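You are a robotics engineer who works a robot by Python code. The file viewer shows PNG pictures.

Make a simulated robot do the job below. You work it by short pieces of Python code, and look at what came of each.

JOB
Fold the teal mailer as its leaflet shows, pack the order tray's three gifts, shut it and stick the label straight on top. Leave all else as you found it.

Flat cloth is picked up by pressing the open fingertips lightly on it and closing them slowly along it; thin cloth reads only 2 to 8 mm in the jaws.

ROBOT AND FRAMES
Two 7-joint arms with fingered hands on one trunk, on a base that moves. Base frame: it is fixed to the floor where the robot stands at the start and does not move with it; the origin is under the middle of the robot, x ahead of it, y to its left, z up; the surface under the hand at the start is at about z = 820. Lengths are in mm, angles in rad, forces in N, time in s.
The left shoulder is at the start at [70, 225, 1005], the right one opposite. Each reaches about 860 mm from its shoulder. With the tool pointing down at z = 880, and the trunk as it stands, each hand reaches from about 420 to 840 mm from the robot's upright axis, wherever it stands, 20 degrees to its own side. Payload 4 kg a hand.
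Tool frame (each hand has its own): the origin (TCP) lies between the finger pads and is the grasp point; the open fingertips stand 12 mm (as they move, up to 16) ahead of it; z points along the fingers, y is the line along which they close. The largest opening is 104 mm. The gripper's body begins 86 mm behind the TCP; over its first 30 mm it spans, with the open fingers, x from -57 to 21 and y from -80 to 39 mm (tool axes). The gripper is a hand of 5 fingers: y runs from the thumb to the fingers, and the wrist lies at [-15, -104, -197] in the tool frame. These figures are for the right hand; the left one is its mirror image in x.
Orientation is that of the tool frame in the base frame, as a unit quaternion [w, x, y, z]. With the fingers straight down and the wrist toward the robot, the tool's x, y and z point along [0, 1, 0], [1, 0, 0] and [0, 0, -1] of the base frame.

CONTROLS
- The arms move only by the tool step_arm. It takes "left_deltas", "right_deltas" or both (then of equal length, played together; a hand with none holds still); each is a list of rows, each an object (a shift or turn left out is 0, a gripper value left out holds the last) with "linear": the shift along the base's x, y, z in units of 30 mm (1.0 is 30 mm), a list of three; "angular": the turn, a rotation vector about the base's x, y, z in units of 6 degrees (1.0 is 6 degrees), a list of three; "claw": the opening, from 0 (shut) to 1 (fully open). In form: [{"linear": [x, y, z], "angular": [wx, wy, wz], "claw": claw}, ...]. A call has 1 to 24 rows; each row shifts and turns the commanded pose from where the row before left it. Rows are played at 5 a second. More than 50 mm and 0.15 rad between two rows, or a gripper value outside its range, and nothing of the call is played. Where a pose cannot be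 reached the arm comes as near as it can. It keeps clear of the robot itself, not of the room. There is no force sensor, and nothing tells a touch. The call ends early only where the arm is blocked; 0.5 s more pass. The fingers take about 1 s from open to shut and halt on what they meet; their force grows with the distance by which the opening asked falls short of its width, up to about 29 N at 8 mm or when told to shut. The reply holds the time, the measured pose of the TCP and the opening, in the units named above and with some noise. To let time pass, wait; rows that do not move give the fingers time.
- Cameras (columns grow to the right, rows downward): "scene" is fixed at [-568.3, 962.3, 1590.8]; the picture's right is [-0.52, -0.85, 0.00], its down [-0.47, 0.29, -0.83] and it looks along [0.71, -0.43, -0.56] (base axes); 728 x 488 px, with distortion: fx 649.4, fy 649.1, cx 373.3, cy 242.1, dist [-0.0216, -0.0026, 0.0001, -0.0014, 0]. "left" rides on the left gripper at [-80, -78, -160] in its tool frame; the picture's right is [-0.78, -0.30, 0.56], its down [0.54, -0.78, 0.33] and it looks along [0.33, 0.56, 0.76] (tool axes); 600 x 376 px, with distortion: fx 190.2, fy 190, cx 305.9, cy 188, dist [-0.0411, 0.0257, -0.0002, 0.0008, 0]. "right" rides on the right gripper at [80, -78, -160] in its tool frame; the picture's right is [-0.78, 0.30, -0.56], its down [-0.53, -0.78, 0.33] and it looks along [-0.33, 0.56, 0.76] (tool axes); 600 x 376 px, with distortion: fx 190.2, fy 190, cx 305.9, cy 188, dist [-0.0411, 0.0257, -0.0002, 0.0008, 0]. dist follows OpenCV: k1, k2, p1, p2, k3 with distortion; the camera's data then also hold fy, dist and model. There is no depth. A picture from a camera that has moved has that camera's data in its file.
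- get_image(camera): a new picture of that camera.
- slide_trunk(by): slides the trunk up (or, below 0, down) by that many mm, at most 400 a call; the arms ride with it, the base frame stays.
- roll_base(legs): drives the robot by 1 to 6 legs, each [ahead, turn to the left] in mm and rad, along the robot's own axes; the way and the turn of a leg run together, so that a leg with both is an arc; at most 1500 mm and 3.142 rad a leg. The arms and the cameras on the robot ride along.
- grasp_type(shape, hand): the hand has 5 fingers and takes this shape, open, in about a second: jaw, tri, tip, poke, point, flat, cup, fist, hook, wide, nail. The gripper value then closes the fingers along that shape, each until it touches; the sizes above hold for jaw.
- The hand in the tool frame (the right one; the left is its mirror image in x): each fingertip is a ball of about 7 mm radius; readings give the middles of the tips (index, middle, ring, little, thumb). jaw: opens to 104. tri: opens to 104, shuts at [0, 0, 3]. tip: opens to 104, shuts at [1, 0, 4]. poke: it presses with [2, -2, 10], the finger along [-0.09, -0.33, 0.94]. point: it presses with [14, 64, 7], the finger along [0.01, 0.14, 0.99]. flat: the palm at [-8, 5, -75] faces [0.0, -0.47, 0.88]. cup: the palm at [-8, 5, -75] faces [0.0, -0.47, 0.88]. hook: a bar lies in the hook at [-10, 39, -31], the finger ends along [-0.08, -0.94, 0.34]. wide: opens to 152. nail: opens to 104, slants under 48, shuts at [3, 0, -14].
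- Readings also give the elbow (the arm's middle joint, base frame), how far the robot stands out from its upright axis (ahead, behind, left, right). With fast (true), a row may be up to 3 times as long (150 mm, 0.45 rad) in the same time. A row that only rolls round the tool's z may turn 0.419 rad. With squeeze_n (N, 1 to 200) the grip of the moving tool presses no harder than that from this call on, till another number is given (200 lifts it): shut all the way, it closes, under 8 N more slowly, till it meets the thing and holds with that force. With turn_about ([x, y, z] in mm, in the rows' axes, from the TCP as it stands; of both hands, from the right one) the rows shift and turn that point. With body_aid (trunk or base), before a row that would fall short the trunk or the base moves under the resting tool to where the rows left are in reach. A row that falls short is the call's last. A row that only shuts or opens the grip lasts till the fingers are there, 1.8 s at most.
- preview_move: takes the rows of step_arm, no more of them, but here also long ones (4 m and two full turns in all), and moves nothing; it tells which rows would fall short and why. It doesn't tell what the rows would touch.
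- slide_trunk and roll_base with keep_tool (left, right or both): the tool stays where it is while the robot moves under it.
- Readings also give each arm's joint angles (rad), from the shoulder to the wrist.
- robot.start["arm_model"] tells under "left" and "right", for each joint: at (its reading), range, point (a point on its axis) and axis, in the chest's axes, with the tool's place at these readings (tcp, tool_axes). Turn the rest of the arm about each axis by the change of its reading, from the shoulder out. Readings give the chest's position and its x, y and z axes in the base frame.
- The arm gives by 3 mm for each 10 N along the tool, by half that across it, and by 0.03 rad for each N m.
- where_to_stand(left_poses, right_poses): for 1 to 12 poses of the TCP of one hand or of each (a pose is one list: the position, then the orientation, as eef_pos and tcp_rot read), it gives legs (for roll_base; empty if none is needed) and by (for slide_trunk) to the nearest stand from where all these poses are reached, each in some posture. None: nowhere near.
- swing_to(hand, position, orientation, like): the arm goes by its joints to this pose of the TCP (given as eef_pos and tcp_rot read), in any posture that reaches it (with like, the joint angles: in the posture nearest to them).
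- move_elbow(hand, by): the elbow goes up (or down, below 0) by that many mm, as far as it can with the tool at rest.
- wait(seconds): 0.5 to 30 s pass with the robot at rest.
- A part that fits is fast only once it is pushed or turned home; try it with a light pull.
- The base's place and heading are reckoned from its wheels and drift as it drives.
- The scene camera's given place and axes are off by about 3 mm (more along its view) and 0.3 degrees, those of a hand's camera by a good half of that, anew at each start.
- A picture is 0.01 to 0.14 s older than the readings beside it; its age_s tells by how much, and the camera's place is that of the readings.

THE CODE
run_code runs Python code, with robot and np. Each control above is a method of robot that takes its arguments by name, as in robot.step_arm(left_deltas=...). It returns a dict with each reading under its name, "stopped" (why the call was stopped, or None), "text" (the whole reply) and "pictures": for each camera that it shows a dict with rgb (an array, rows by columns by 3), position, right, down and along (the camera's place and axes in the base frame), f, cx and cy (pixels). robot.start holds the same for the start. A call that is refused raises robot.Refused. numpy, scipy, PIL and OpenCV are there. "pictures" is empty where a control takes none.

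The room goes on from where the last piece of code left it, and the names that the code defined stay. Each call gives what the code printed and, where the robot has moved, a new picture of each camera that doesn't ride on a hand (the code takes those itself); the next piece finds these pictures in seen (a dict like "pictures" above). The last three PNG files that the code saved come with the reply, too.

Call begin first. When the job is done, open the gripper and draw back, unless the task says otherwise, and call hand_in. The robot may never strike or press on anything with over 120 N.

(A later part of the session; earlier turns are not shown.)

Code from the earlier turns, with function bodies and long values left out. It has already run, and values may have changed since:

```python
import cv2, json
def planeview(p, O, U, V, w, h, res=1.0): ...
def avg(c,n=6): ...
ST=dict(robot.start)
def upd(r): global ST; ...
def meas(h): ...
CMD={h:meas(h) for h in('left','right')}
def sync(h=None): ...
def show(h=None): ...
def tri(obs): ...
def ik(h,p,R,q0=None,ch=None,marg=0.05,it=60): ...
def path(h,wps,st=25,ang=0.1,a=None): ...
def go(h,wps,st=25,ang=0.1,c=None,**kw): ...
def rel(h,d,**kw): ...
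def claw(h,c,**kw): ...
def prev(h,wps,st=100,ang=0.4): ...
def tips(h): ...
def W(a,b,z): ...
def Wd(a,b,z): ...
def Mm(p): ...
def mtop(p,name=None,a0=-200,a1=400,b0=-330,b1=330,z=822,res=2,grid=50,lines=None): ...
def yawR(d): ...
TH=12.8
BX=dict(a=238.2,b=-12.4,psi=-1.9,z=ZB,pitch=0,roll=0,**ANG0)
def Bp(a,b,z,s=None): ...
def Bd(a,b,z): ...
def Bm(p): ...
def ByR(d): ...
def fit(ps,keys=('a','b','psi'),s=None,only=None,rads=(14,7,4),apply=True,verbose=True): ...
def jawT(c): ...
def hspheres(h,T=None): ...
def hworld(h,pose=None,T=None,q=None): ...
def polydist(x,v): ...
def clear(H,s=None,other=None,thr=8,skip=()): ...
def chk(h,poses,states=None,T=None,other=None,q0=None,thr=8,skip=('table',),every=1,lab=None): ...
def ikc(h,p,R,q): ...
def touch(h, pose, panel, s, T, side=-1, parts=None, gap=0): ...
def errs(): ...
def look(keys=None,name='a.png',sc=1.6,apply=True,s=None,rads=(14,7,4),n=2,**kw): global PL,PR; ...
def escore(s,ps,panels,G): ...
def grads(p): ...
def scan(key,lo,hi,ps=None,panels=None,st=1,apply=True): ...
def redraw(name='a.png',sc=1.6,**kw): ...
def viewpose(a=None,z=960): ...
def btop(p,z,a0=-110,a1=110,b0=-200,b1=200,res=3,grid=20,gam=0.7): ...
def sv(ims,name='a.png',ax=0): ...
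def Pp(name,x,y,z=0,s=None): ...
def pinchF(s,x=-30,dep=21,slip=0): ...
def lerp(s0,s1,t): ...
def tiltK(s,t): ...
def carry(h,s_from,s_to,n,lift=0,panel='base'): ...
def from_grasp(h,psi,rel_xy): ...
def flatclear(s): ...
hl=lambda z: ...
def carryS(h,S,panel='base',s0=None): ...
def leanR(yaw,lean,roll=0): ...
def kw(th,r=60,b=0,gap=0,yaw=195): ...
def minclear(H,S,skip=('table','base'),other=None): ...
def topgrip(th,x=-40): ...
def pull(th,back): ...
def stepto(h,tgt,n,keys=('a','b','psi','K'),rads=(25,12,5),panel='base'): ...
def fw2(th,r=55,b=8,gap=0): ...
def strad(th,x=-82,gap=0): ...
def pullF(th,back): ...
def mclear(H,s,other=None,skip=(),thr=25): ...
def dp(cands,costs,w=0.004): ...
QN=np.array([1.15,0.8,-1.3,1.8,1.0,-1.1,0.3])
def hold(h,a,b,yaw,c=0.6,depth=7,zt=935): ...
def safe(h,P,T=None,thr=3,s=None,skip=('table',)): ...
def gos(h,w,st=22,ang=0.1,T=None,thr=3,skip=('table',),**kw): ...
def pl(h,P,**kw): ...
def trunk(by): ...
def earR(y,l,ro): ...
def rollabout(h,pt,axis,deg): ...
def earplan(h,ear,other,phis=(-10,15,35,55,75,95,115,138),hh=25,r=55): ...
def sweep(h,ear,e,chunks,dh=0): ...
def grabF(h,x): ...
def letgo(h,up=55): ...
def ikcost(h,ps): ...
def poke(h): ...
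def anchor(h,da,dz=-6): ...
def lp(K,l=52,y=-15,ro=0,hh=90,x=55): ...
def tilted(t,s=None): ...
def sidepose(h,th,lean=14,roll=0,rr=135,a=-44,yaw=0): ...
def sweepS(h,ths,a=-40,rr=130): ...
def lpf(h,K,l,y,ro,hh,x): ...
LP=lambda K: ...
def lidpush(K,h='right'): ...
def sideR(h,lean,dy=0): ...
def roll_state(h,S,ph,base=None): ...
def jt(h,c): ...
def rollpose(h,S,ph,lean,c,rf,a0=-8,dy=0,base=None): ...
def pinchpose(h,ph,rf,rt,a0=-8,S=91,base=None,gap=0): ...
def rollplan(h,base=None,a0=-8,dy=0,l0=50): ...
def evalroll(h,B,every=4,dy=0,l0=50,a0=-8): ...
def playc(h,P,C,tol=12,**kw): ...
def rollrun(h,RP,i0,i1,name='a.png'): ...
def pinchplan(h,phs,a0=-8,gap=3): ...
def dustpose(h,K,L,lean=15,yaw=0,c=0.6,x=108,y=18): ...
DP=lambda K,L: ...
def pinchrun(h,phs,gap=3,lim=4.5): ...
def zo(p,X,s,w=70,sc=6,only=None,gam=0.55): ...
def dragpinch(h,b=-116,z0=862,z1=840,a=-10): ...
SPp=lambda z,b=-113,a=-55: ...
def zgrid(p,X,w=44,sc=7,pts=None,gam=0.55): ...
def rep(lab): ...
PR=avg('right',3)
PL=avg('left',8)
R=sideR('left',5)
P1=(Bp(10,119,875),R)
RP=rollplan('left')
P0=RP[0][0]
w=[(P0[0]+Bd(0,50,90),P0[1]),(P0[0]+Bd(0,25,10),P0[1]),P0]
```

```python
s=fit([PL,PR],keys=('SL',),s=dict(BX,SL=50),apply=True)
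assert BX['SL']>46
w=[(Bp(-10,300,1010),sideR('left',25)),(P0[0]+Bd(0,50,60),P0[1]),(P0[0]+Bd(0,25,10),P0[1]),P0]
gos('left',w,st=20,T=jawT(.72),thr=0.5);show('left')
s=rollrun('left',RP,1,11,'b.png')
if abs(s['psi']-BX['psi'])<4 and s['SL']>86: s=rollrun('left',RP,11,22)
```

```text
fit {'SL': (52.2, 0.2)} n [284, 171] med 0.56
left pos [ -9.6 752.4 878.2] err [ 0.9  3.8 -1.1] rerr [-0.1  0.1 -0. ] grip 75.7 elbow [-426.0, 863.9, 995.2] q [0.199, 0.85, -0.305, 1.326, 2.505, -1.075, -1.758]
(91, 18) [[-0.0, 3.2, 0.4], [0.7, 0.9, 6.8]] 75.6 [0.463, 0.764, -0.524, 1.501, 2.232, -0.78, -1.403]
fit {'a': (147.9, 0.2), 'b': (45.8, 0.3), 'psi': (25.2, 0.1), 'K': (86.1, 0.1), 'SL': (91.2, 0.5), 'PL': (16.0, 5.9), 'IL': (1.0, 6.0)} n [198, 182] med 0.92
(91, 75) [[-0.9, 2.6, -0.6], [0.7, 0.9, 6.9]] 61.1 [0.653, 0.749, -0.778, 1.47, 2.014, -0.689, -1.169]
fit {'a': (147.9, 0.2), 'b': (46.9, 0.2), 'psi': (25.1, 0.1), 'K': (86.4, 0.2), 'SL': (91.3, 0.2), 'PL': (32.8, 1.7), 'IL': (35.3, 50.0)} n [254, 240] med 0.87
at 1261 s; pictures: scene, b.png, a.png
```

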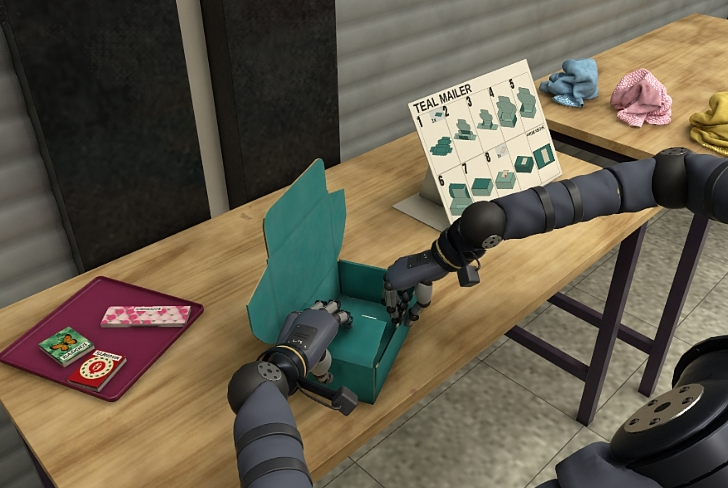

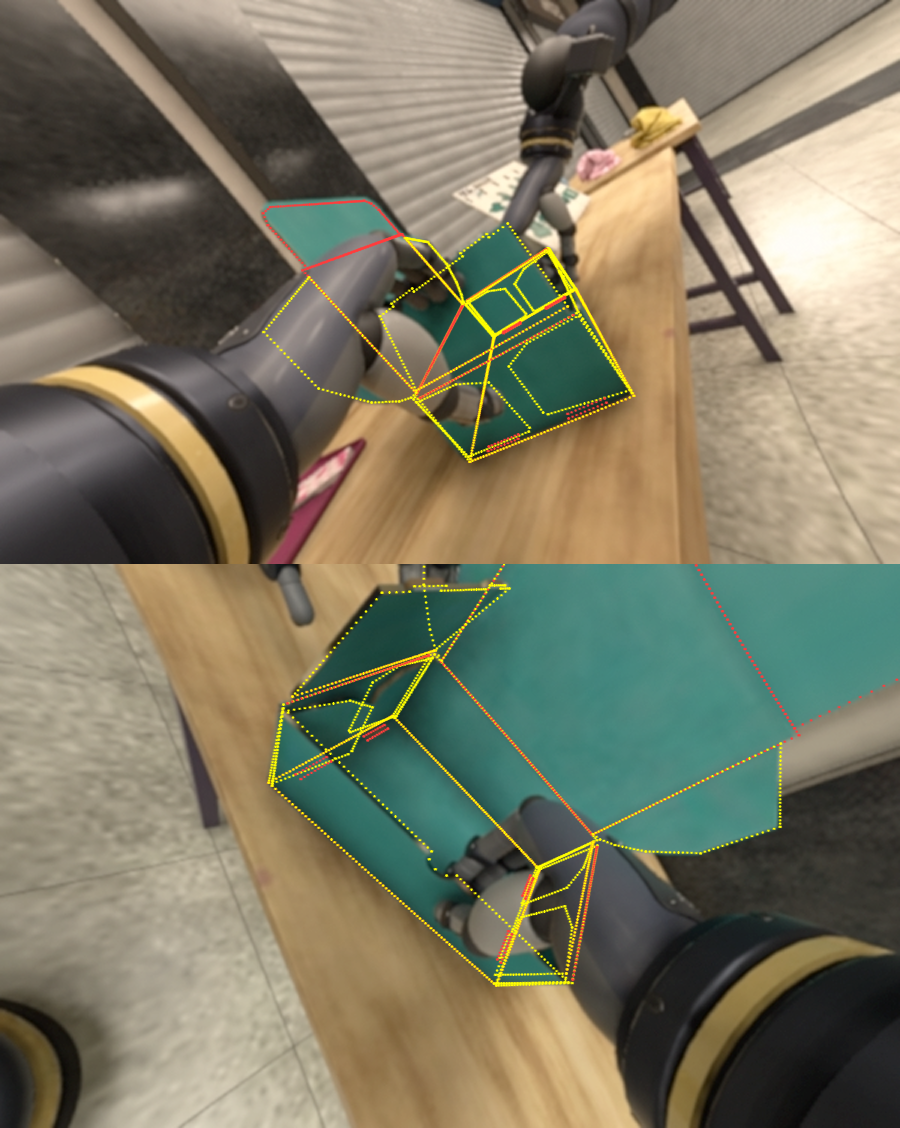

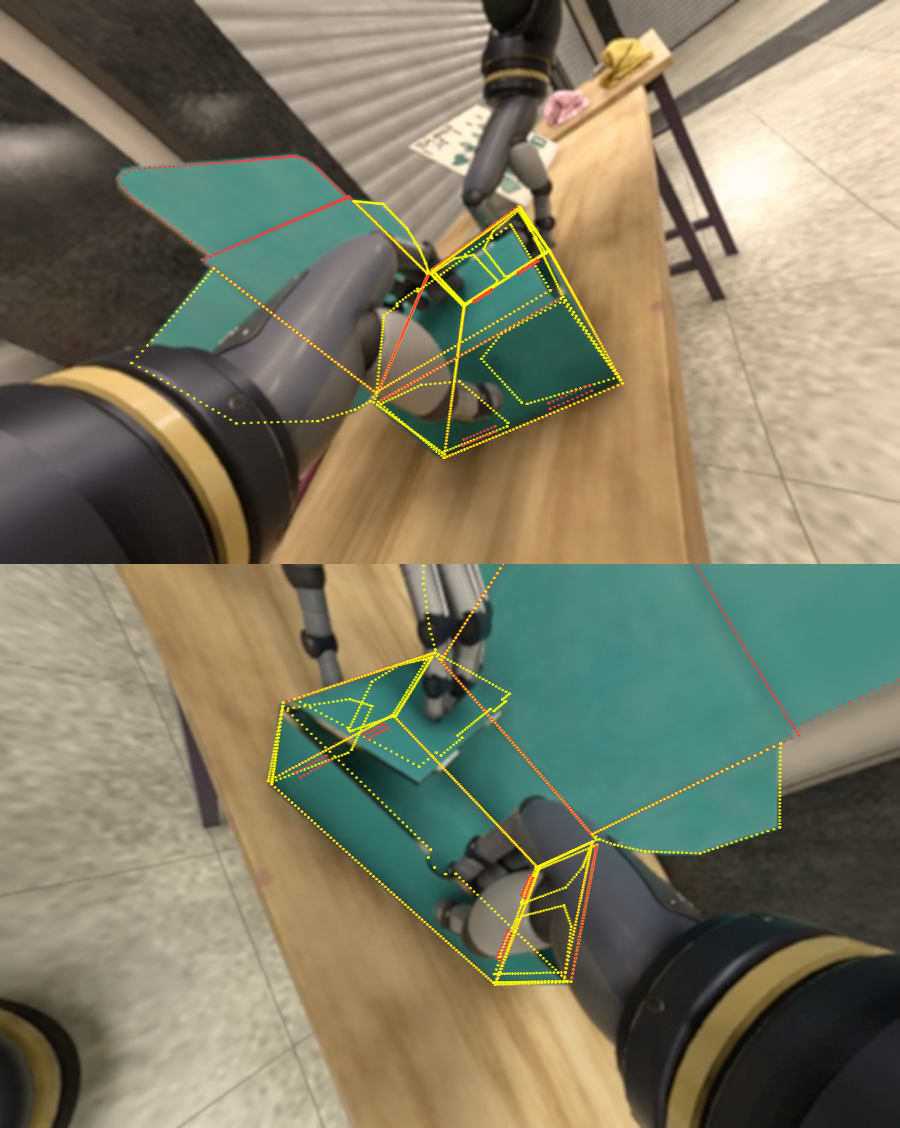

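```python
BX.update(a=s['a'],b=s['b'],psi=s['psi'],K=s['K'])
def pinchplan(h,phs,a0=-8,gap=3):
    out=[]
    for ph in phs:
        rf=np.interp(ph,[75,180],[52,57])
        rt=np.interp(ph,[80,90,105,120,135,150,165,180],[55,55,52,47,40,32,25,21])
        l,c=pinchpose(h,ph,rf,rt,a0,gap=gap)
        ps,s=rollpose(h,91,ph,l,c,rf,a0);out.append((ps,c,s,(91,ph)))
    return out
ok=pinchrun('left',[84,93,102,110,118,126,134,142],gap=4,lim=3.5)
s=look(('a','b','psi','K','SL'),s=dict(BX,SL=90,PL=75,IL=67),sc=1.5,apply=False)
```

```text
84 65 55.9 [0.1, 1.5, -0.3] [35.2, 37.7, 41.6, 38.8, -30.8]
93 63 59.7 [0.1, 1.6, -1.4] [37.0, 37.7, 40.0, 38.5, -35.8]
102 61 61.8 [-0.0, 3.0, -1.5] [38.0, 37.7, 37.7, 36.3, -39.0]
110 59 57.2 [0.4, 1.0, -0.4] [35.3, 37.1, 35.6, 37.6, -36.3]
118 57 57.4 [0.0, 1.8, -0.0] [35.3, 34.9, 35.6, 37.6, -36.3]
126 53 50.3 [0.3, 1.7, 0.1] [34.4, 33.7, 30.6, 34.2, -30.3]
134 49 49.9 [0.6, 1.8, 1.7] [30.9, 32.7, 33.4, 34.5, -33.3]
142 45 42.8 [0.8, 1.1, 0.7] [29.0, 29.2, 27.0, 29.6, -26.0]
fit {'a': (147.7, 0.1), 'b': (46.3, 0.2), 'psi': (25.2, 0.1), 'K': (86.5, 0.3), 'SL': (91.1, 0.2)} n [205, 195] med 0.63
at 1267 s; pictures: scene, a.png
```

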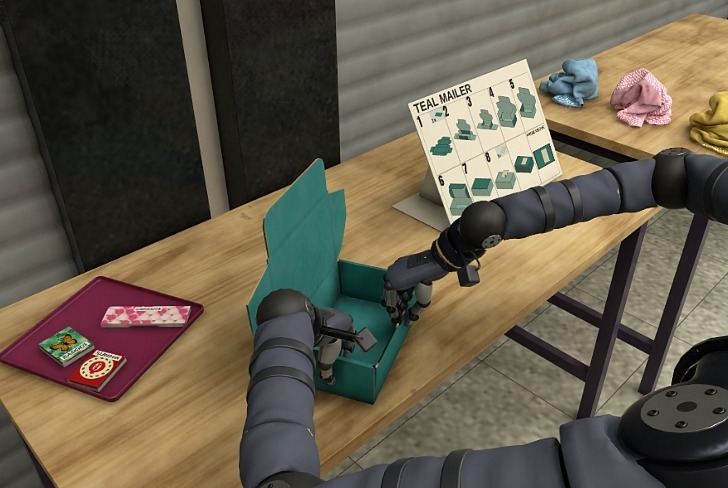

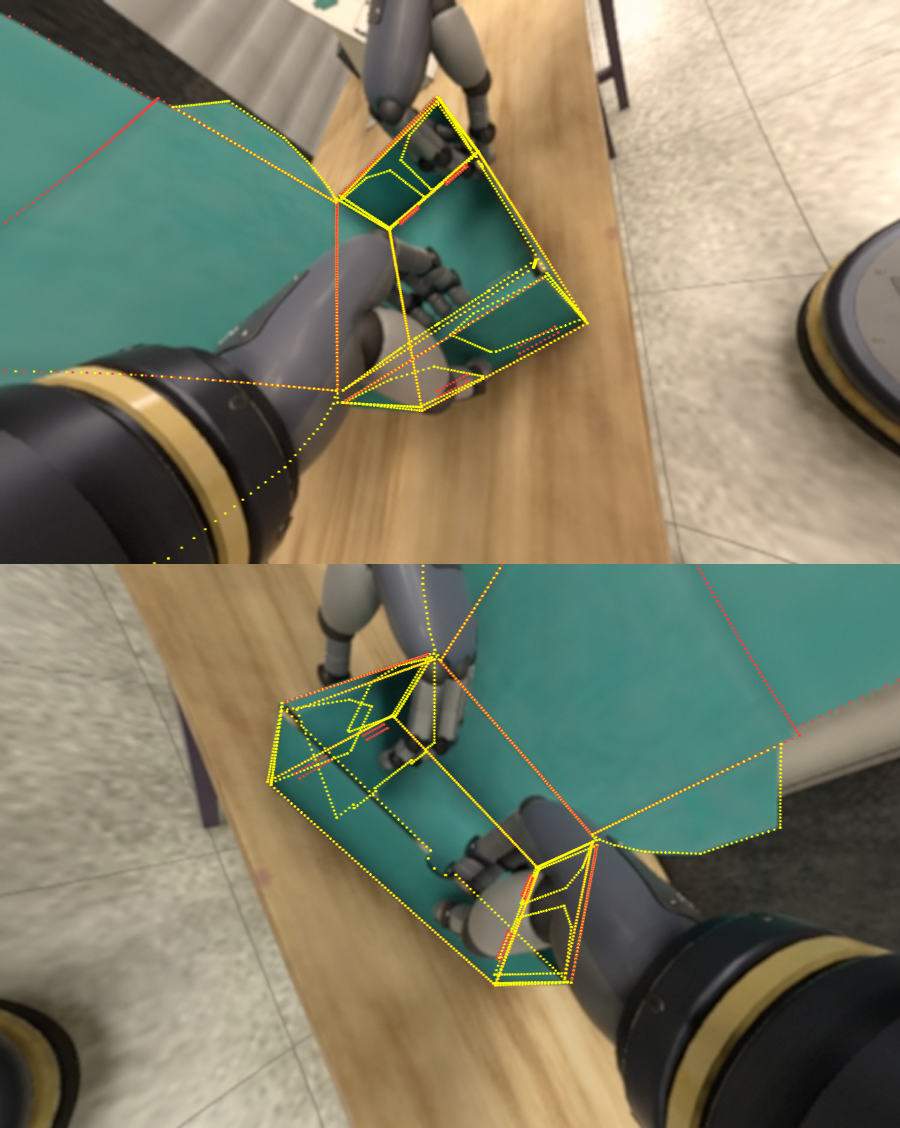

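```python
ok=pinchrun('left',[149,156,162,168,174],gap=2.5,lim=5)
if ok:
    p,R=CMD['left'];P=(Bp(-10,116.5,846),sideR('left',-1))
    playc('left',[P,P,P],[0.07,0.0,0.0],tol=16,squeeze_n=29);upd(robot.wait(seconds=1));print(errs(),ST['left_grip_width'],np.array(ST['left_fingertips'])[:,1].tolist())
    PR=avg('right',6);X=Bp(0,114,860);i1=zo(PR,X,dict(BX,SL=90,PL=90,IL=90),w=64,sc=7,only=['IL','PL'])
    for c in (0.12,0.2,0.32):
        playc('left',[CMD['left']],[c],tol=16,squeeze_n=200);upd(robot.wait(seconds=0.5))
    PR=avg('right',6);sv([i1,zo(PR,X,dict(BX,SL=90,PL=90,IL=90),w=64,sc=7,only=['IL','PL'])])
```

```text
149 38 39.2 [0.0, 1.2, -0.0] [26.9, 27.9, 25.3, 26.8, -22.0]
156 33 30.9 [-0.3, 0.4, 0.2] [23.2, 23.7, 23.0, 22.3, -17.8]
162 28 28.7 [0.6, 2.4, 0.7] [21.8, 22.2, 21.7, 21.2, -16.1]
168 23 25.5 [1.2, -0.5, 2.7] [20.2, 21.5, 20.7, 18.9, -14.2]
174 17 23.3 [1.5, -1.1, 4.1] [19.9, 19.8, 19.1, 18.5, -13.6]
[[0.7, -2.1, 5.0], [2.3, 0.1, 5.1]] 21.5 [17.5, 17.4, 18.1, 16.7, -11.3]
at 1279 s; pictures: scene, a.png
```

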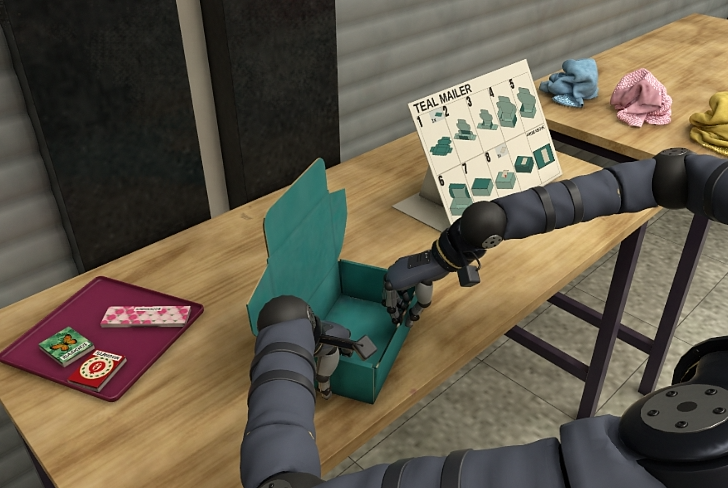

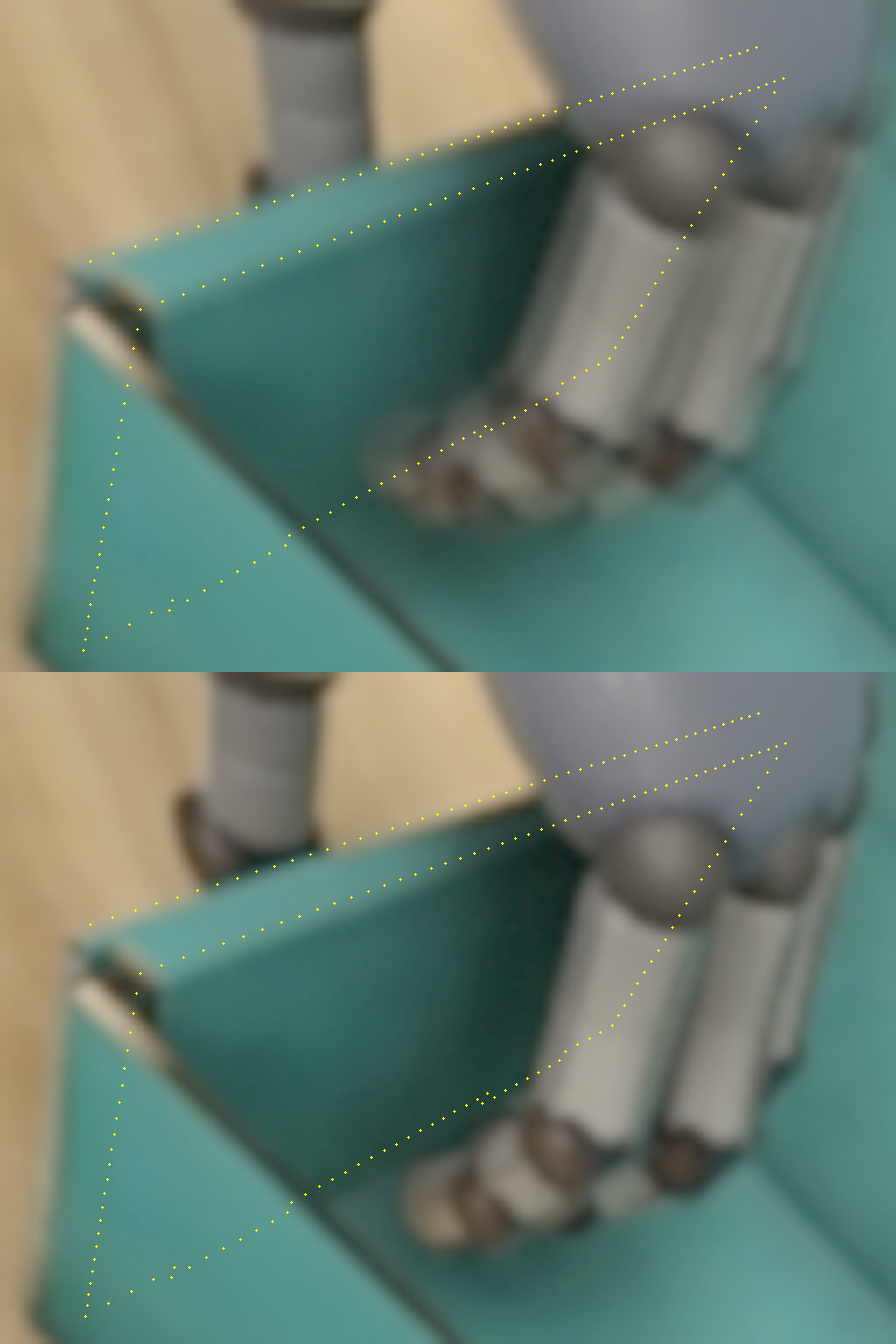

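```python
playc('left',[CMD['left']],[0.0],tol=16,squeeze_n=29);upd(robot.wait(seconds=1));print(errs(),ST['left_grip_width'],np.array(ST['left_fingertips'])[:,1].tolist())
playc('left',[CMD['left']],[0.42],tol=16,squeeze_n=200);upd(robot.wait(seconds=0.7))
BX.update(SL=90,PL=90,IL=90,KL=90,FL=90,KR=90,FR=90)
p,R=CMD['left'];go('left',[p+[0,0,90]],st=15,tol=9)
gos('left',[(W(60,300,1000),yawR(-30))],T=jawT(.45))
look(('a','b','psi','K'),sc=1.4,name='b.png');PR=avg('right',8)
X=Bp(0,114,860);sv([zo(PR,X,None,w=74,sc=6),zo(PR,X,BX,w=74,sc=6,only=['IL','PL'])])
```

```text
[[-0.9, 0.3, -1.6], [0.4, 0.5, 5.6]] 5.2 [11.1, 10.6, 10.5, 10.4, -8.1]
fit {'a': (145.9, 0.1), 'b': (46.6, 0.1), 'psi': (25.7, 0.1), 'K': (86.0, 0.1)} n [355, 213] med 0.64
at 1289 s; pictures: scene, b.png, a.png
```

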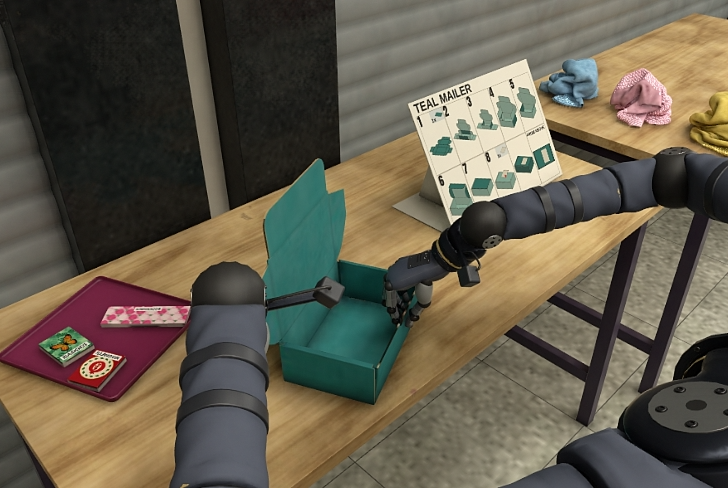

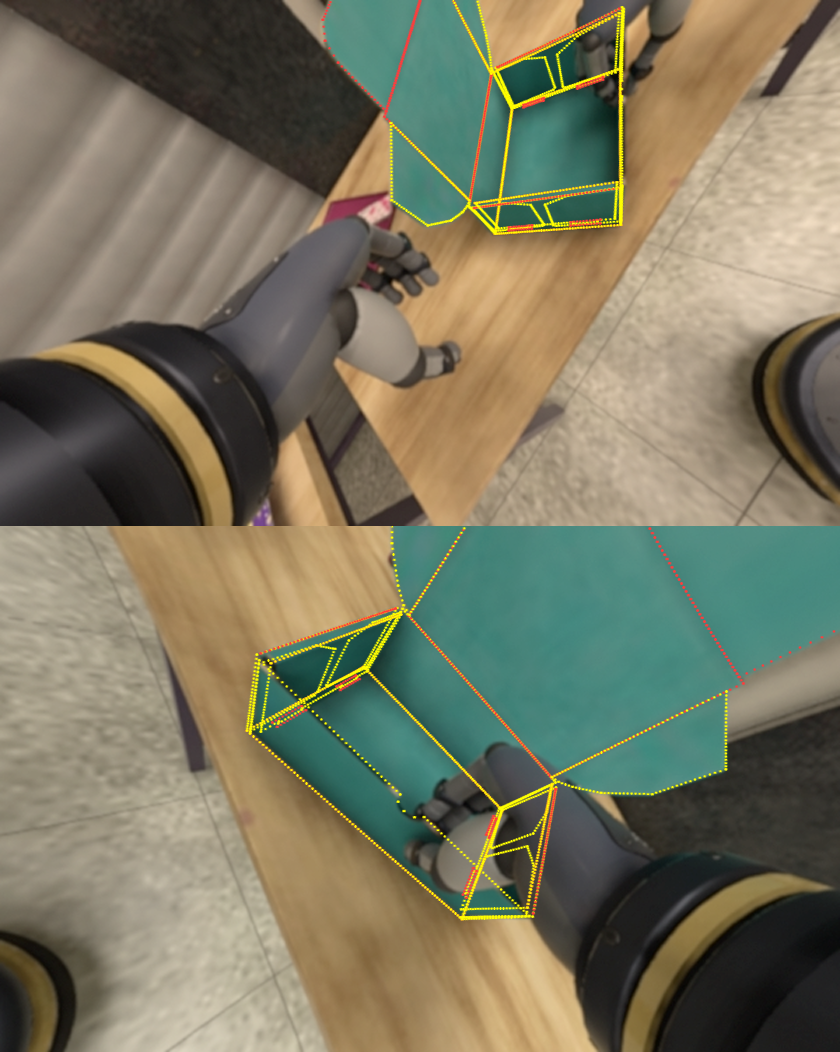

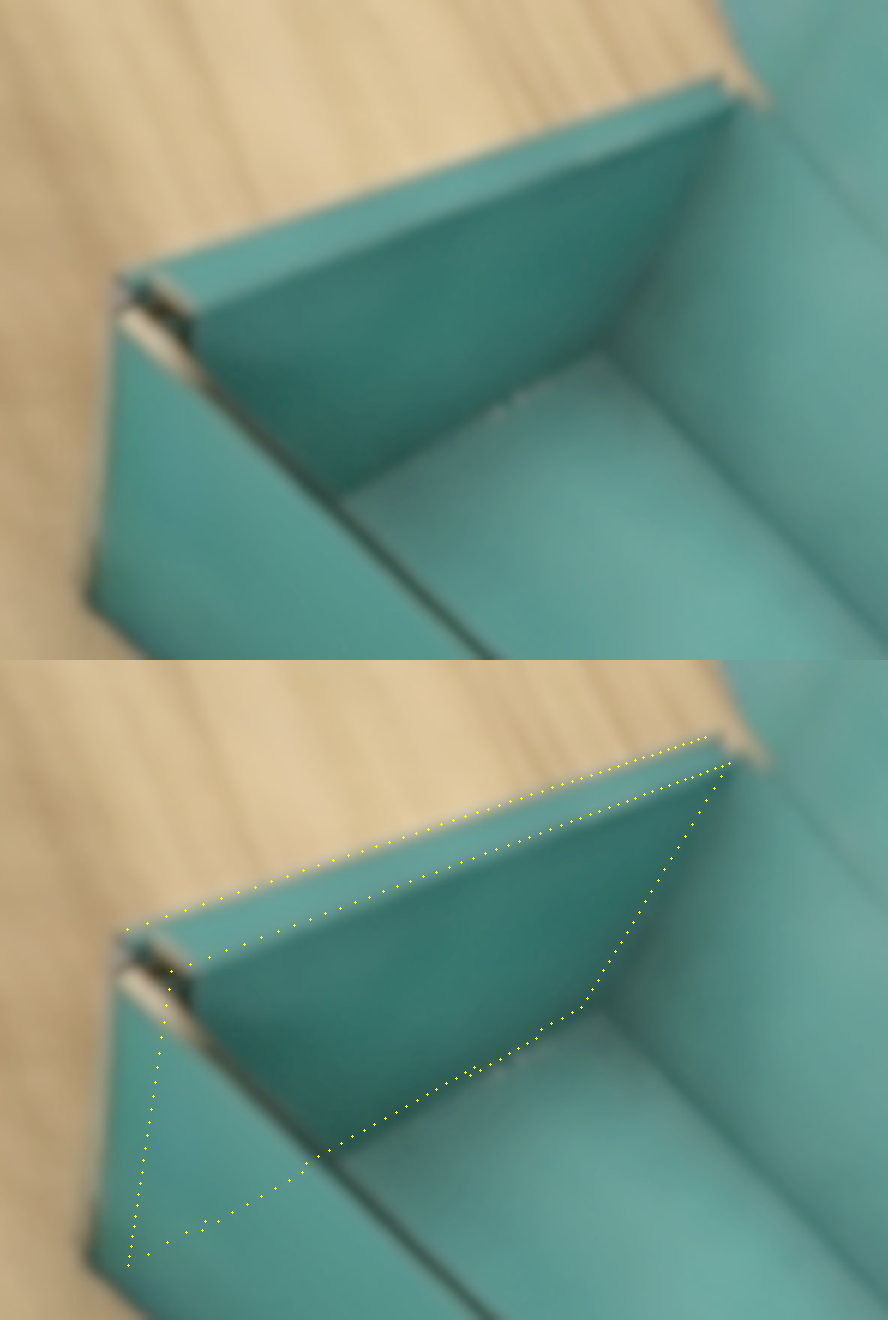

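```python
rel('right',[0,0,7],st=3,tol=14);print(errs())
look(('a','b','psi','K'),sc=1.2,n=1)
for psi,b in ((12,50),(0,50)):
    stepto('right',dict(BX,psi=psi,a=135,b=b),6)
stepto('right',dict(BX,psi=0,a=135,b=50),2)
letgo('right')
gos('right',[(W(20,-150,1010),yawR(15))],T=jawT(.45))
look(('a','b','psi','K'),sc=1.3);scan('F',80,100,panels=['F']);print(BX)
print(ST['robot x, y, heading'],Mm(list(ST['robot x, y, heading'][:2])+[0]),ST['stands out'])
```

```text
[[2.9, 1.1, -0.3], [0.5, -0.3, -0.0]]
fit {'a': (144.7, 0.1), 'b': (46.6, 0.1), 'psi': (25.9, 0.1), 'K': (85.9, 0.1)} n [351, 216] med 0.87
fit {'a': (135.2, 0.1), 'b': (54.7, 0.1), 'psi': (16.0, 0.1), 'K': (86.1, 0.2)} n [260, 185] med 0.42
  clear (197, 264) hand yaw 24.6
fit {'a': (134.6, 0.1), 'b': (50.9, 0.2), 'psi': (-0.3, 0.1), 'K': (86.0, 0.2)} n [233, 208] med 0.63
  clear (173, 248) hand yaw 8.6
fit {'a': (134.6, 0.1), 'b': (50.5, 0.1), 'psi': (-0.5, 0.1), 'K': (86.1, 0.2)} n [230, 210] med 0.64
  clear (173, 247) hand yaw 8.9
fit {'a': (133.8, 0.2), 'b': (49.0, 0.2), 'psi': (-0.3, 0.1), 'K': (86.2, 0.2)} n [307, 351] med 0.62
scan F [(89.0, 6.83), (80.0, 2.24)]
{'a': 133.84709409699553, 'b': 48.985648530496604, 'psi': -0.28942804101868, 'z': 821.5, 'pitch': 0, 'roll': 0, 'F': 89.0, 'K': 86.2128581512126, 'FL': 90, 'FR': 90, 'KL': 90, 'KR': 90, 'SL': 90, 'SR': 90, 'PL': 90, 'PR': 90, 'IL': 90, 'IR': 90, 'LID': 0, 'DL': 0, 'DR': 0, 'T': 0}
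[-469.0, 377.7, 0.184] [-506.41136434   24.65077211    0.        ] [630.0, 270.0, 594.0, 539.0]
at 1299 s; pictures: scene, a.png
```

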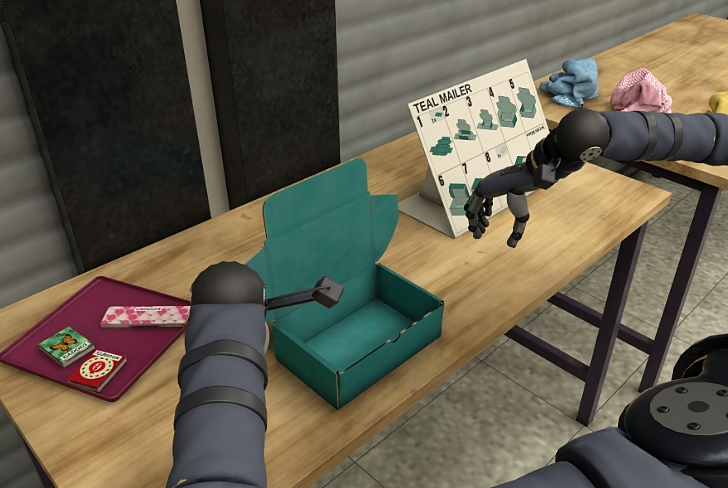

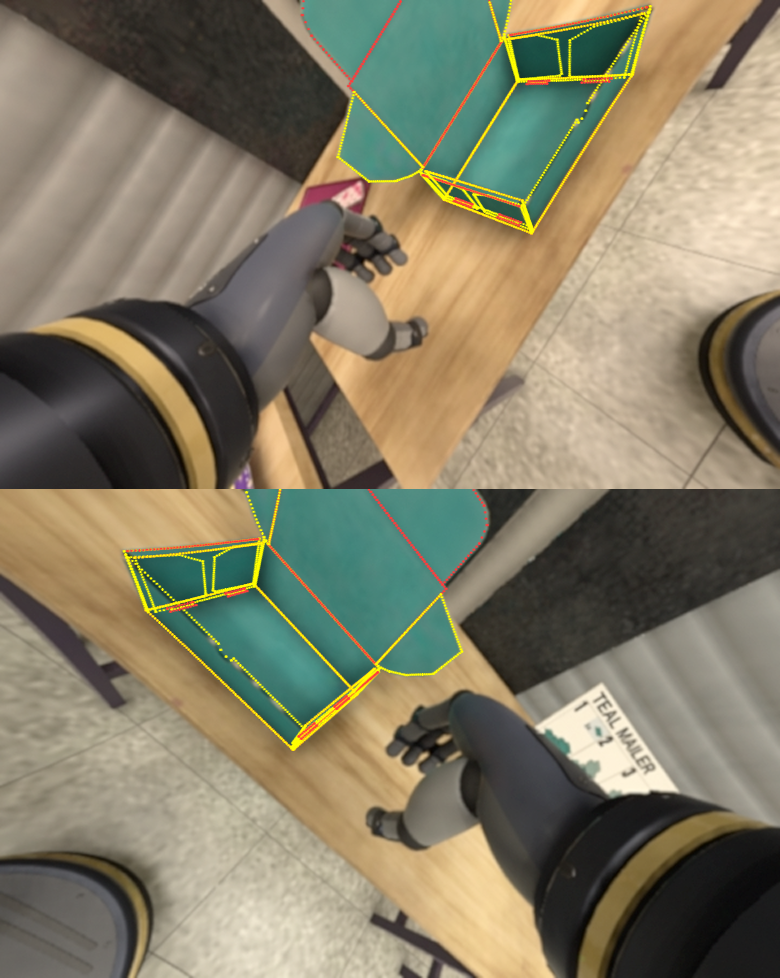

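```python
def basepose():
    x,y,h=ST['robot x, y, heading'];m=Mm([x,y,0]);return round(m[0]),round(m[1]),round(np.degrees(h)-TH,1)
def drive(a,b,hd,back=False,keep=None):
    a0,b0,h0=basepose();d=np.hypot(a-a0,b-b0);t=np.degrees(np.arctan2(b-b0,a-a0))
    if back: t=(t+360)%360-180;d=-d
    legs=[[0,float(np.radians(t-h0))],[float(d),0],[0,float(np.radians(hd-t))]]
    kw={'keep_tool':keep} if keep else {}
    r=upd(robot.roll_base(legs=legs,**kw));upd(robot.wait(seconds=1.5));sync();print(r['stopped'],basepose())
r=upd(robot.slide_trunk(by=180));upd(robot.wait(seconds=1));sync();print(r['stopped'],[Mm(meas(h)[0]).round() for h in('left','right')])
drive(-320,135,0)
print([Mm(meas(h)[0]).round() for h in('left','right')]);show()
```

```text
None [array([  62.,  301., 1180.]), array([  23., -152., 1191.])]
None (-327, 140, np.float64(0.4))
[array([ 232.,  440., 1180.]), array([ 211.,  -15., 1190.])]
left pos [ 159.4  946.  1179.9] err [0. 0. 0.] rerr [0. 0. 0.] grip 42.6 elbow [-233.9, 1082.5, 1337.4] q [1.183, 1.157, -1.115, 1.815, 1.353, -1.061, 0.15]
right pos [ 239.1  497.5 1189.9] err [0. 0. 0.] rerr [0. 0. 0.] grip 40.3 elbow [69.6, 137.0, 1347.4] q [1.363, 0.892, -1.316, 2.032, 1.014, -1.269, 0.864]
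at 1309 s; pictures: scene
```

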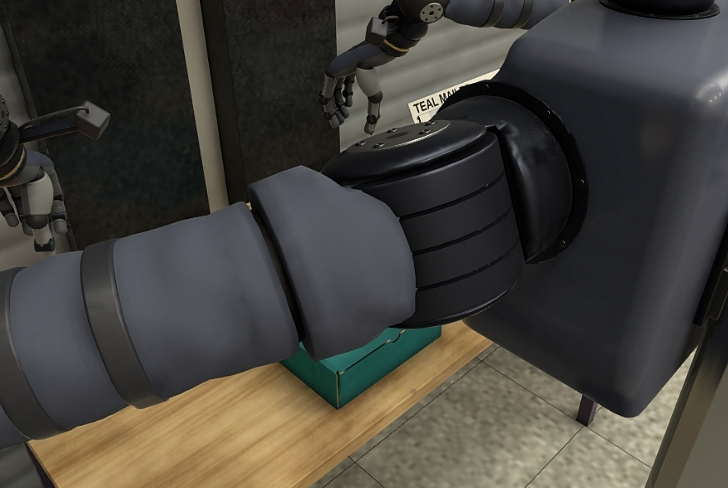

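```python
go('right',[(W(90,-220,1190),yawR(20))],st=25,tol=9)
r=upd(robot.slide_trunk(by=-200));upd(robot.wait(seconds=1));sync();print(r['stopped'],[Mm(meas(h)[0]).round() for h in('left','right')],ST['chest position'])
claw('left',0.9)
GV=[]
for a,b,z,y,l in ((380,480,950,0,10),(400,560,930,-25,10),(430,420,930,10,15)):
    ps=(W(a,b,z),leanR(y,l));print(ikcost('left',ps))
    gos('left',[ps],T=jawT(.9));upd(robot.wait(seconds=0.3));GV.append(avg('left',4))
sv([cv2.resize(p['rgb'],None,fx=1.5,fy=1.5,interpolation=cv2.INTER_CUBIC) for p in GV]);show('left')
```

```text
None [array([233., 439., 979.]), array([  91., -220.,  990.])] [-318.2, 528.2, 1185.3]
0.0
Traceback (most recent call last):
  File "code177", line 7, in <module>
    gos('left',[ps],T=jawT(.9));upd(robot.wait(seconds=0.3));GV.append(avg('left',4))
                                    ~~~~~~~~~~^^^^^^^^^^^^^
Refused: 0.3 is not a number from 0.5 to 30
at 1319 s; pictures: scene
```

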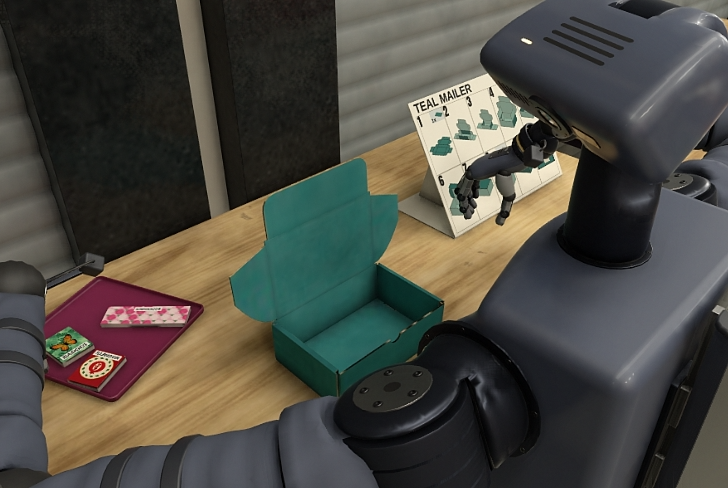

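```python
GV=[]
for a,b,z,y,l in ((380,480,950,0,10),(410,560,910,-25,10),(440,410,910,10,15)):
    ps=(W(a,b,z),leanR(y,l));print(ikcost('left',ps))
    gos('left',[ps],T=jawT(.9));upd(robot.wait(seconds=0.5));GV.append(avg('left',4))
sv([cv2.resize(p['rgb'],None,fx=1.5,fy=1.5,interpolation=cv2.INTER_CUBIC) for p in GV]);show('left')
```

```text
0.0
0.0
0.0
left pos [368.1 961.9 912.1] err [-0.4 -1.2  2.1] rerr [0.3 0.1 0.2] grip 96.2 elbow [-77.9, 984.8, 1081.8] q [1.173, 0.583, -1.192, 1.159, 0.532, -0.913, 0.916]
at 1324 s; pictures: scene, a.png
```

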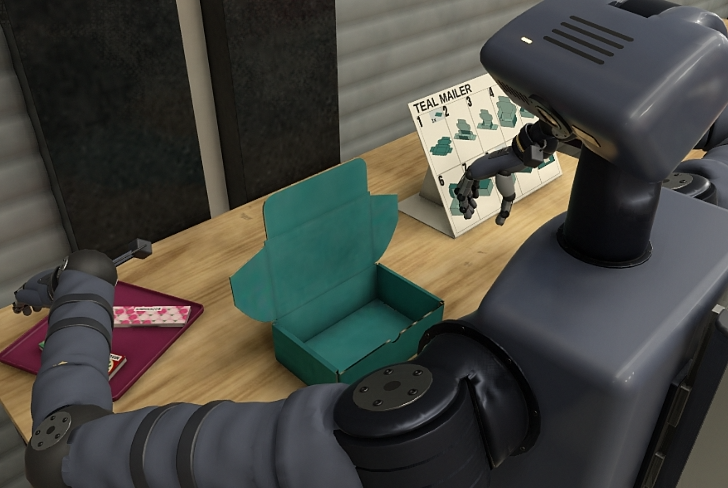

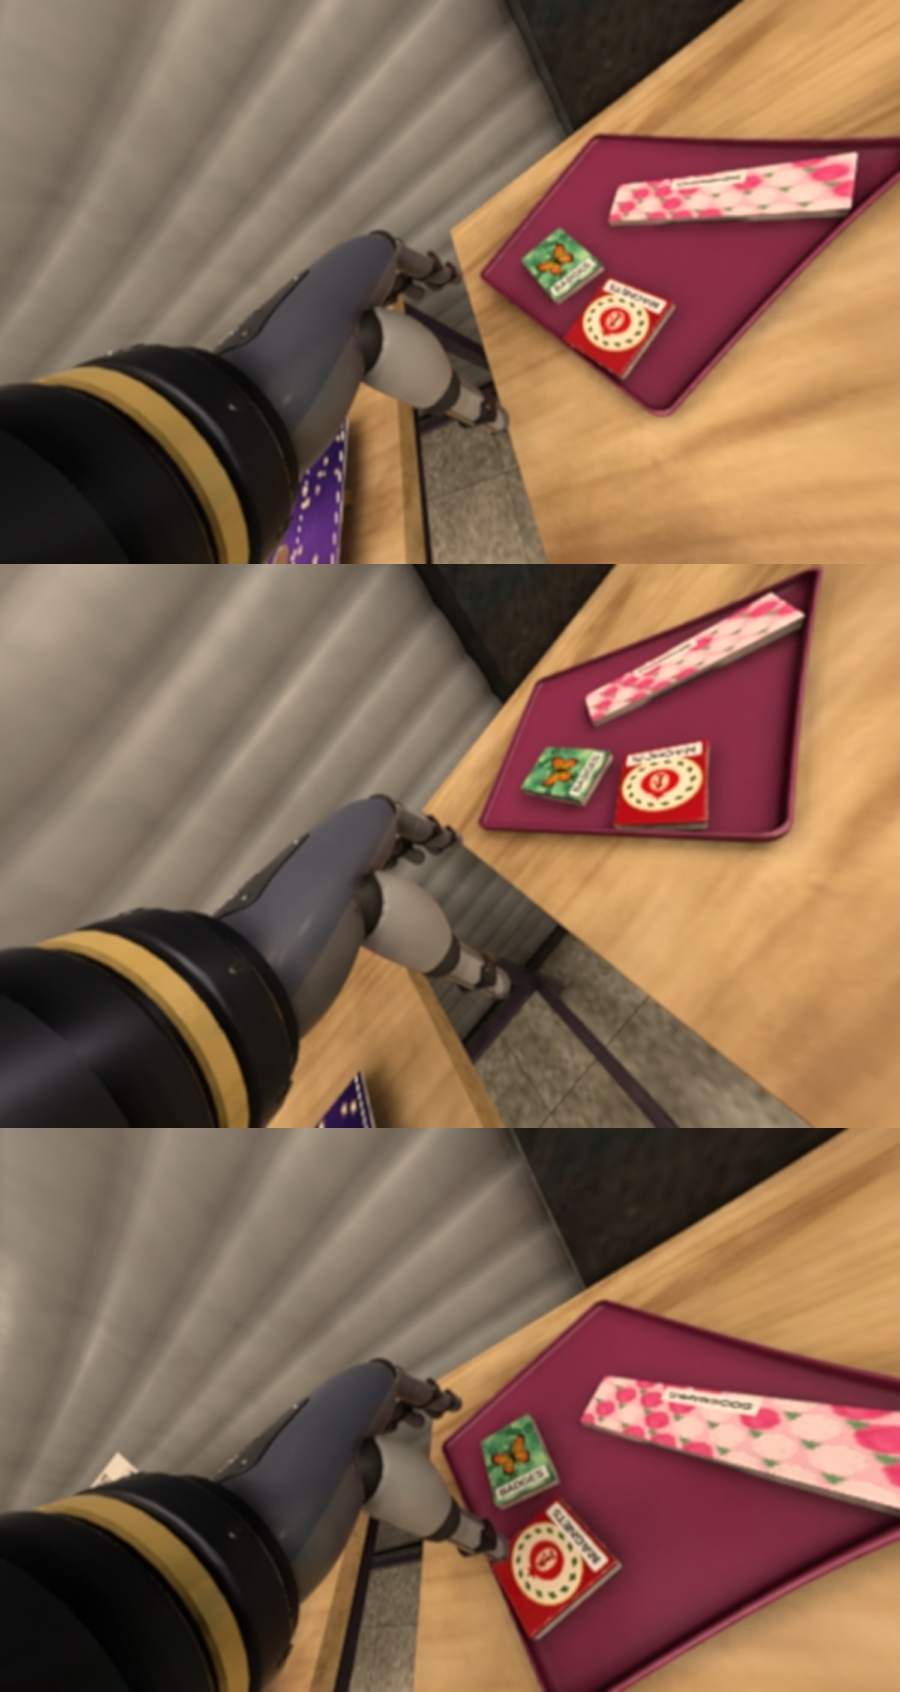

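```python
def uv(x,y,k): return ((x+.5)/1.5-.5,(y-564*k+.5)/1.5-.5)
C={'pink':[[(857,152),(773,592),None],[(853,210),(804,614),None],[(609,220),(594,720),(582,1414)],[(617,184),(585,694),(609,1376)]],
'green':[[(561,228),(541,746),(527,1414)],[(603,264),(612,750),(557,1482)],[(557,298),(582,801),(495,1505)],[(521,262),(521,791),(480,1433)]],
'red':[[(612,277),(627,747),(558,1501)],[(674,305),(708,742),(615,1566)],[(624,376),(708,823),(536,1636)],[(565,340),(614,824),None]]}
GC={}
for g,cs in C.items():
    out=[]
    for c in cs:
        X,e=tri([(GV[k],uv(*c[k],k)) for k in range(3) if c[k]]);out.append(X);print(g,Mm(X).round(1),e)
    GC[g]=np.array(out);print(' sides',[round(np.linalg.norm(out[i]-out[i-1]),1) for i in range(4)])
sv([mtop(GV[k],None,280,640,170,540,z=835,res=2,grid=20) for k in (0,1)],ax=1)
```

```text
pink [420.  209.3 837.6] [1.4, 1.4]
pink [386.2 242.  837.4] [0.3, 0.3]
pink [496.6 341.4 831.2] [2.7, 2.7, 2.9]
pink [527.3 310.  834.5] [4.2, 1.2, 3.6]
 sides [np.float64(147.2), np.float64(47.1), np.float64(148.7), np.float64(44.0)]
green [524.9 388.3 835.6] [2.3, 4.0, 1.7]
green [446.8 376.5 835.4] [2.1, 0.1, 2.0]
green [441.5 433.3 834.3] [2.0, 2.5, 1.3]
green [521.9 446.1 829.8] [4.1, 4.2, 7.0]
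 sides [np.float64(58.2), np.float64(79.0), np.float64(57.0), np.float64(81.6)]
red [427.8 377.4 842.8] [1.6, 1.9, 1.7]
red [381.2 354.4 833.4] [0.8, 0.5, 0.4]
red [349.1 416.7 828.8] [1.4, 1.8, 0.8]
red [397.8 444.8 836.6] [0.1, 0.1]
 sides [np.float64(74.0), np.float64(52.8), np.float64(70.3), np.float64(56.8)]
at 1324 s; pictures: a.png
```

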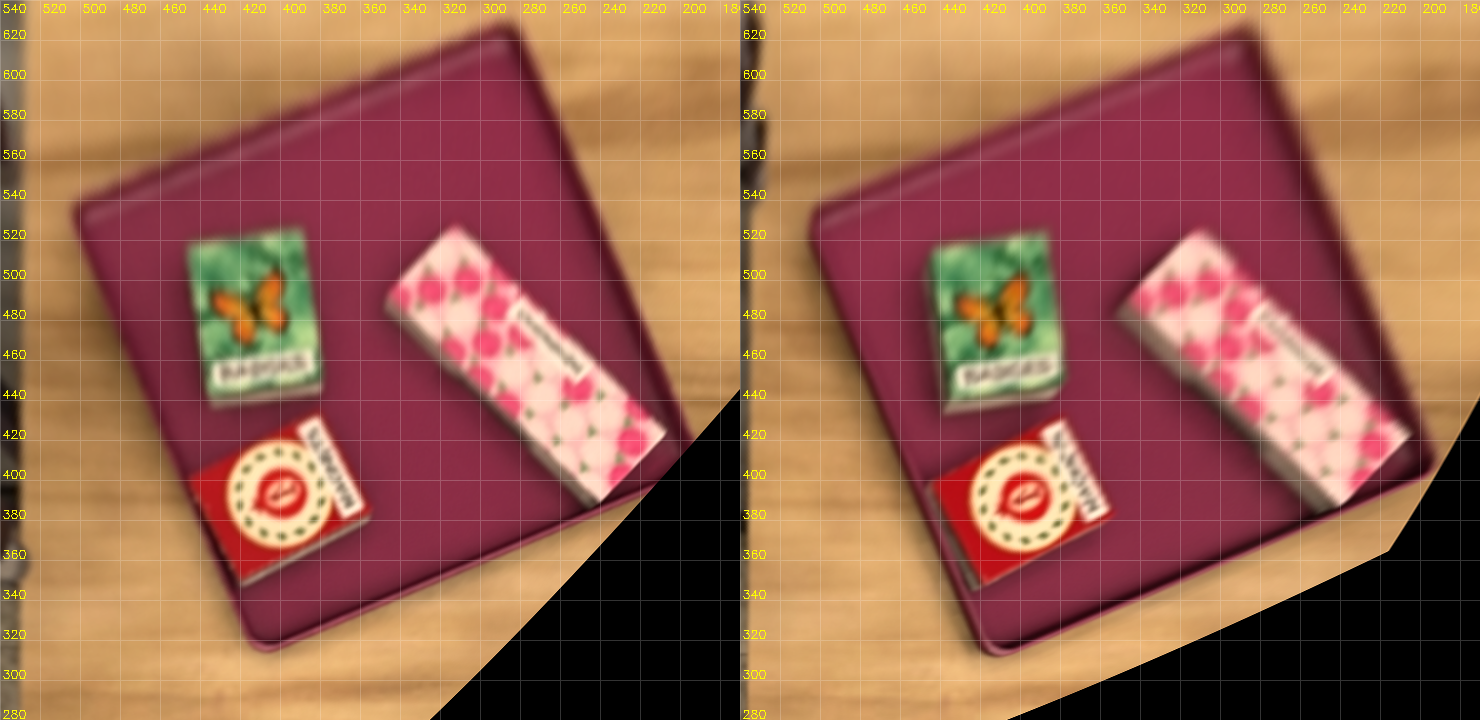

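```python
def patch(p,c,z,w,h,ang,res=1.5):
    u=Wd(np.cos(np.radians(ang)),np.sin(np.radians(ang)),0);v=Wd(np.sin(np.radians(ang)),-np.cos(np.radians(ang)),0)
    return planeview(p,W(c[0],c[1],z)-u*w/2-v*h/2,u,v,w,h,res)
def ncc(A,B):
    A=A.astype(float)-A.mean((0,1));B=B.astype(float)-B.mean((0,1));return (A*B).sum()/np.sqrt((A*A).sum()*(B*B).sum())
G={'pink':dict(c=(457,277),L=147,Wd=47.5,ang=46),'green':dict(c=(483,412.5),L=78,Wd=57,ang=8),'red':dict(c=(391,401.5),L=73,Wd=55,ang=118.4)}
zs=np.arange(825,848,1.)
for g,d in G.items():
    for i,j in ((0,1),(0,2),(1,2)):
        sc=[ncc(patch(GV[i],d['c'],z,min(d['L'],90)-10,d['Wd']-10,d['ang']),patch(GV[j],d['c'],z,min(d['L'],90)-10,d['Wd']-10,d['ang'])) for z in zs]
        print(g,i,j,zs[np.argmax(sc)],round(max(sc),2))
ch=None
for da in (0,40,70):
    out=[]
    for g,yaw in (('red',28.4),('green',8),('green',-82),('pink',-44)):
        c=G[g]['c'];q,e=ik('left',W(c[0]-da,c[1],834),yawR(yaw),np.array(QN));out.append((g,yaw,round(e),q.round(1).tolist()))
    for b,yaw,z in ((-42,0,835),(-42,0,930),(40,0,930),(40,-90,835),(40,-90,930)):
        q,e=ik('left',Bp(-10-da,b,z),ByR(yaw),np.array(QN));out.append(('box',b,yaw,z,round(e),q.round(1).tolist()))
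    print(da,*out,sep='\n   ')
```

```text
pink 0 1 836.0 0.88
pink 0 2 829.0 0.86
pink 1 2 834.0 0.94
green 0 1 838.0 0.9
green 0 2 833.0 0.92
green 1 2 835.0 0.96
red 0 1 838.0 0.82
red 0 2 833.0 0.82
red 1 2 835.0 0.95
0
   ('red', 28.4, 0, [1.1, 0.5, -1.2, 1.1, 0.6, -1.2, 1.1])
   ('green', 8, 55, [1.3, 0.2, -1.6, 0.3, 1.4, -0.7, 0.4])
   ('green', -82, 129, [1.3, 0.2, -1.2, 0.1, 1.9, -1.4, -1.7])
   ('pink', -44, 33, [1.3, 0.2, -1.3, 0.4, 1.7, -0.9, -0.7])
   ('box', -42, 0, 835, 0, [0.9, -0.0, -1.4, 1.6, 0.3, -1.7, 1.5])
   ('box', -42, 0, 930, 0, [1.1, -0.1, -1.4, 1.7, 0.5, -1.9, 1.5])
   ('box', 40, 0, 930, 0, [1.1, 0.2, -1.3, 2.0, 0.5, -1.9, 1.5])
   ('box', 40, -90, 835, 0, [1.1, 0.4, -1.4, 1.7, 1.4, -0.9, -0.4])
   ('box', 40, -90, 930, 0, [1.2, 0.4, -1.3, 1.8, 1.5, -1.1, -0.3])
40
   ('red', 28.4, 0, [1.1, 0.6, -1.2, 1.3, 0.5, -1.3, 1.2])
   ('green', 8, 0, [1.2, 0.4, -1.2, 0.7, 0.9, -0.9, 0.5])
   ('green', -82, 88, [1.3, 0.4, -1.2, 0.4, 1.9, -1.3, -1.6])
   ('pink', -44, 0, [1.2, 0.2, -1.2, 0.5, 1.5, -0.9, -0.7])
   ('box', -42, 0, 835, 0, [0.9, -0.0, -1.5, 1.7, 0.2, -1.8, 1.5])
   ('box', -42, 0, 930, 0, [1.1, -0.1, -1.4, 1.8, 0.5, -2.0, 1.6])
   ('box', 40, 0, 930, 0, [1.1, 0.2, -1.4, 2.1, 0.5, -2.0, 1.6])
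   ('box', 40, -90, 835, 0, [1.1, 0.5, -1.5, 1.8, 1.3, -0.9, -0.3])
   ('box', 40, -90, 930, 0, [1.2, 0.5, -1.3, 1.9, 1.4, -1.1, -0.2])
70
   ('red', 28.4, 0, [1.0, 0.7, -1.2, 1.5, 0.5, -1.3, 1.3])
   ('green', 8, 0, [1.1, 0.5, -1.2, 0.9, 0.8, -0.9, 0.7])
   ('green', -82, 61, [1.3, 0.4, -1.2, 0.4, 1.9, -1.3, -1.6])
   ('pink', -44, 0, [1.2, 0.4, -1.2, 0.8, 1.5, -0.9, -0.5])
   ('box', -42, 0, 835, 0, [0.9, -0.1, -1.5, 1.8, 0.2, -1.9, 1.6])
   ('box', -42, 0, 930, 0, [1.3, -0.1, -1.5, 1.9, 0.7, -1.9, 1.8])
   ('box', 40, 0, 930, 0, [1.3, 0.1, -1.5, 2.2, 0.7, -1.9, 1.8])
   ('box', 40, -90, 835, 0, [1.0, 0.5, -1.5, 1.9, 1.2, -1.0, -0.2])
   ('box', 40, -90, 930, 0, [1.2, 0.5, -1.4, 2.0, 1.3, -1.1, -0.1])
at 1324 s; pictures: none, as the robot has not moved
```

```python
gos('left',[(W(400,450,930),yawR(8))],T=jawT(.9))
r=upd(robot.roll_base(legs=[[70,0]],keep_tool='both'));upd(robot.wait(seconds=1.5));sync();print(r['stopped'],basepose())
def gview(p,z=835,a0=330,a1=560,b0=190,b1=500,res=3,pts=None):
    im=mtop(p,None,a0,a1,b0,b1,z=z,res=res,grid=20)
    for g,d in G.items():
        u=np.array([np.cos(np.radians(d['ang'])),np.sin(np.radians(d['ang']))]);v=np.array([-u[1],u[0]])
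        for sx,sy in ((1,1),(1,-1),(-1,-1),(-1,1)):
            a,b=np.array(d['c'])+u*sx*d['L']/2+v*sy*d['Wd']/2;cv2.circle(im,(int((b1-b)*res),int((a1-a)*res)),3,(0,255,255),-1)
    if pts is not None:
        for a,b,_ in pts: cv2.circle(im,(int((b1-b)*res),int((a1-a)*res)),int(7*res),(255,255,255),1)
    return im
d=G['green'];PG=(W(d['c'][0],d['c'][1],880),yawR(d['ang']))
gos('left',[PG],c=0.87,T=jawT(.9));upd(robot.wait(seconds=0.5));PL=avg('left',5);show('left')
sv([gview(PL,pts=Mm(tips('left')))])
```

```text
None (-256, 141, np.float64(0.1))
left pos [408.8 977.8 881.7] err [-1.1  2.7  1.7] rerr [ 0.3 -0.   0.1] grip 91.5 elbow [-0.5, 993.4, 1092.0] q [1.211, 0.548, -1.203, 1.021, 0.836, -1.019, 0.667]
at 1331 s; pictures: scene, a.png
```

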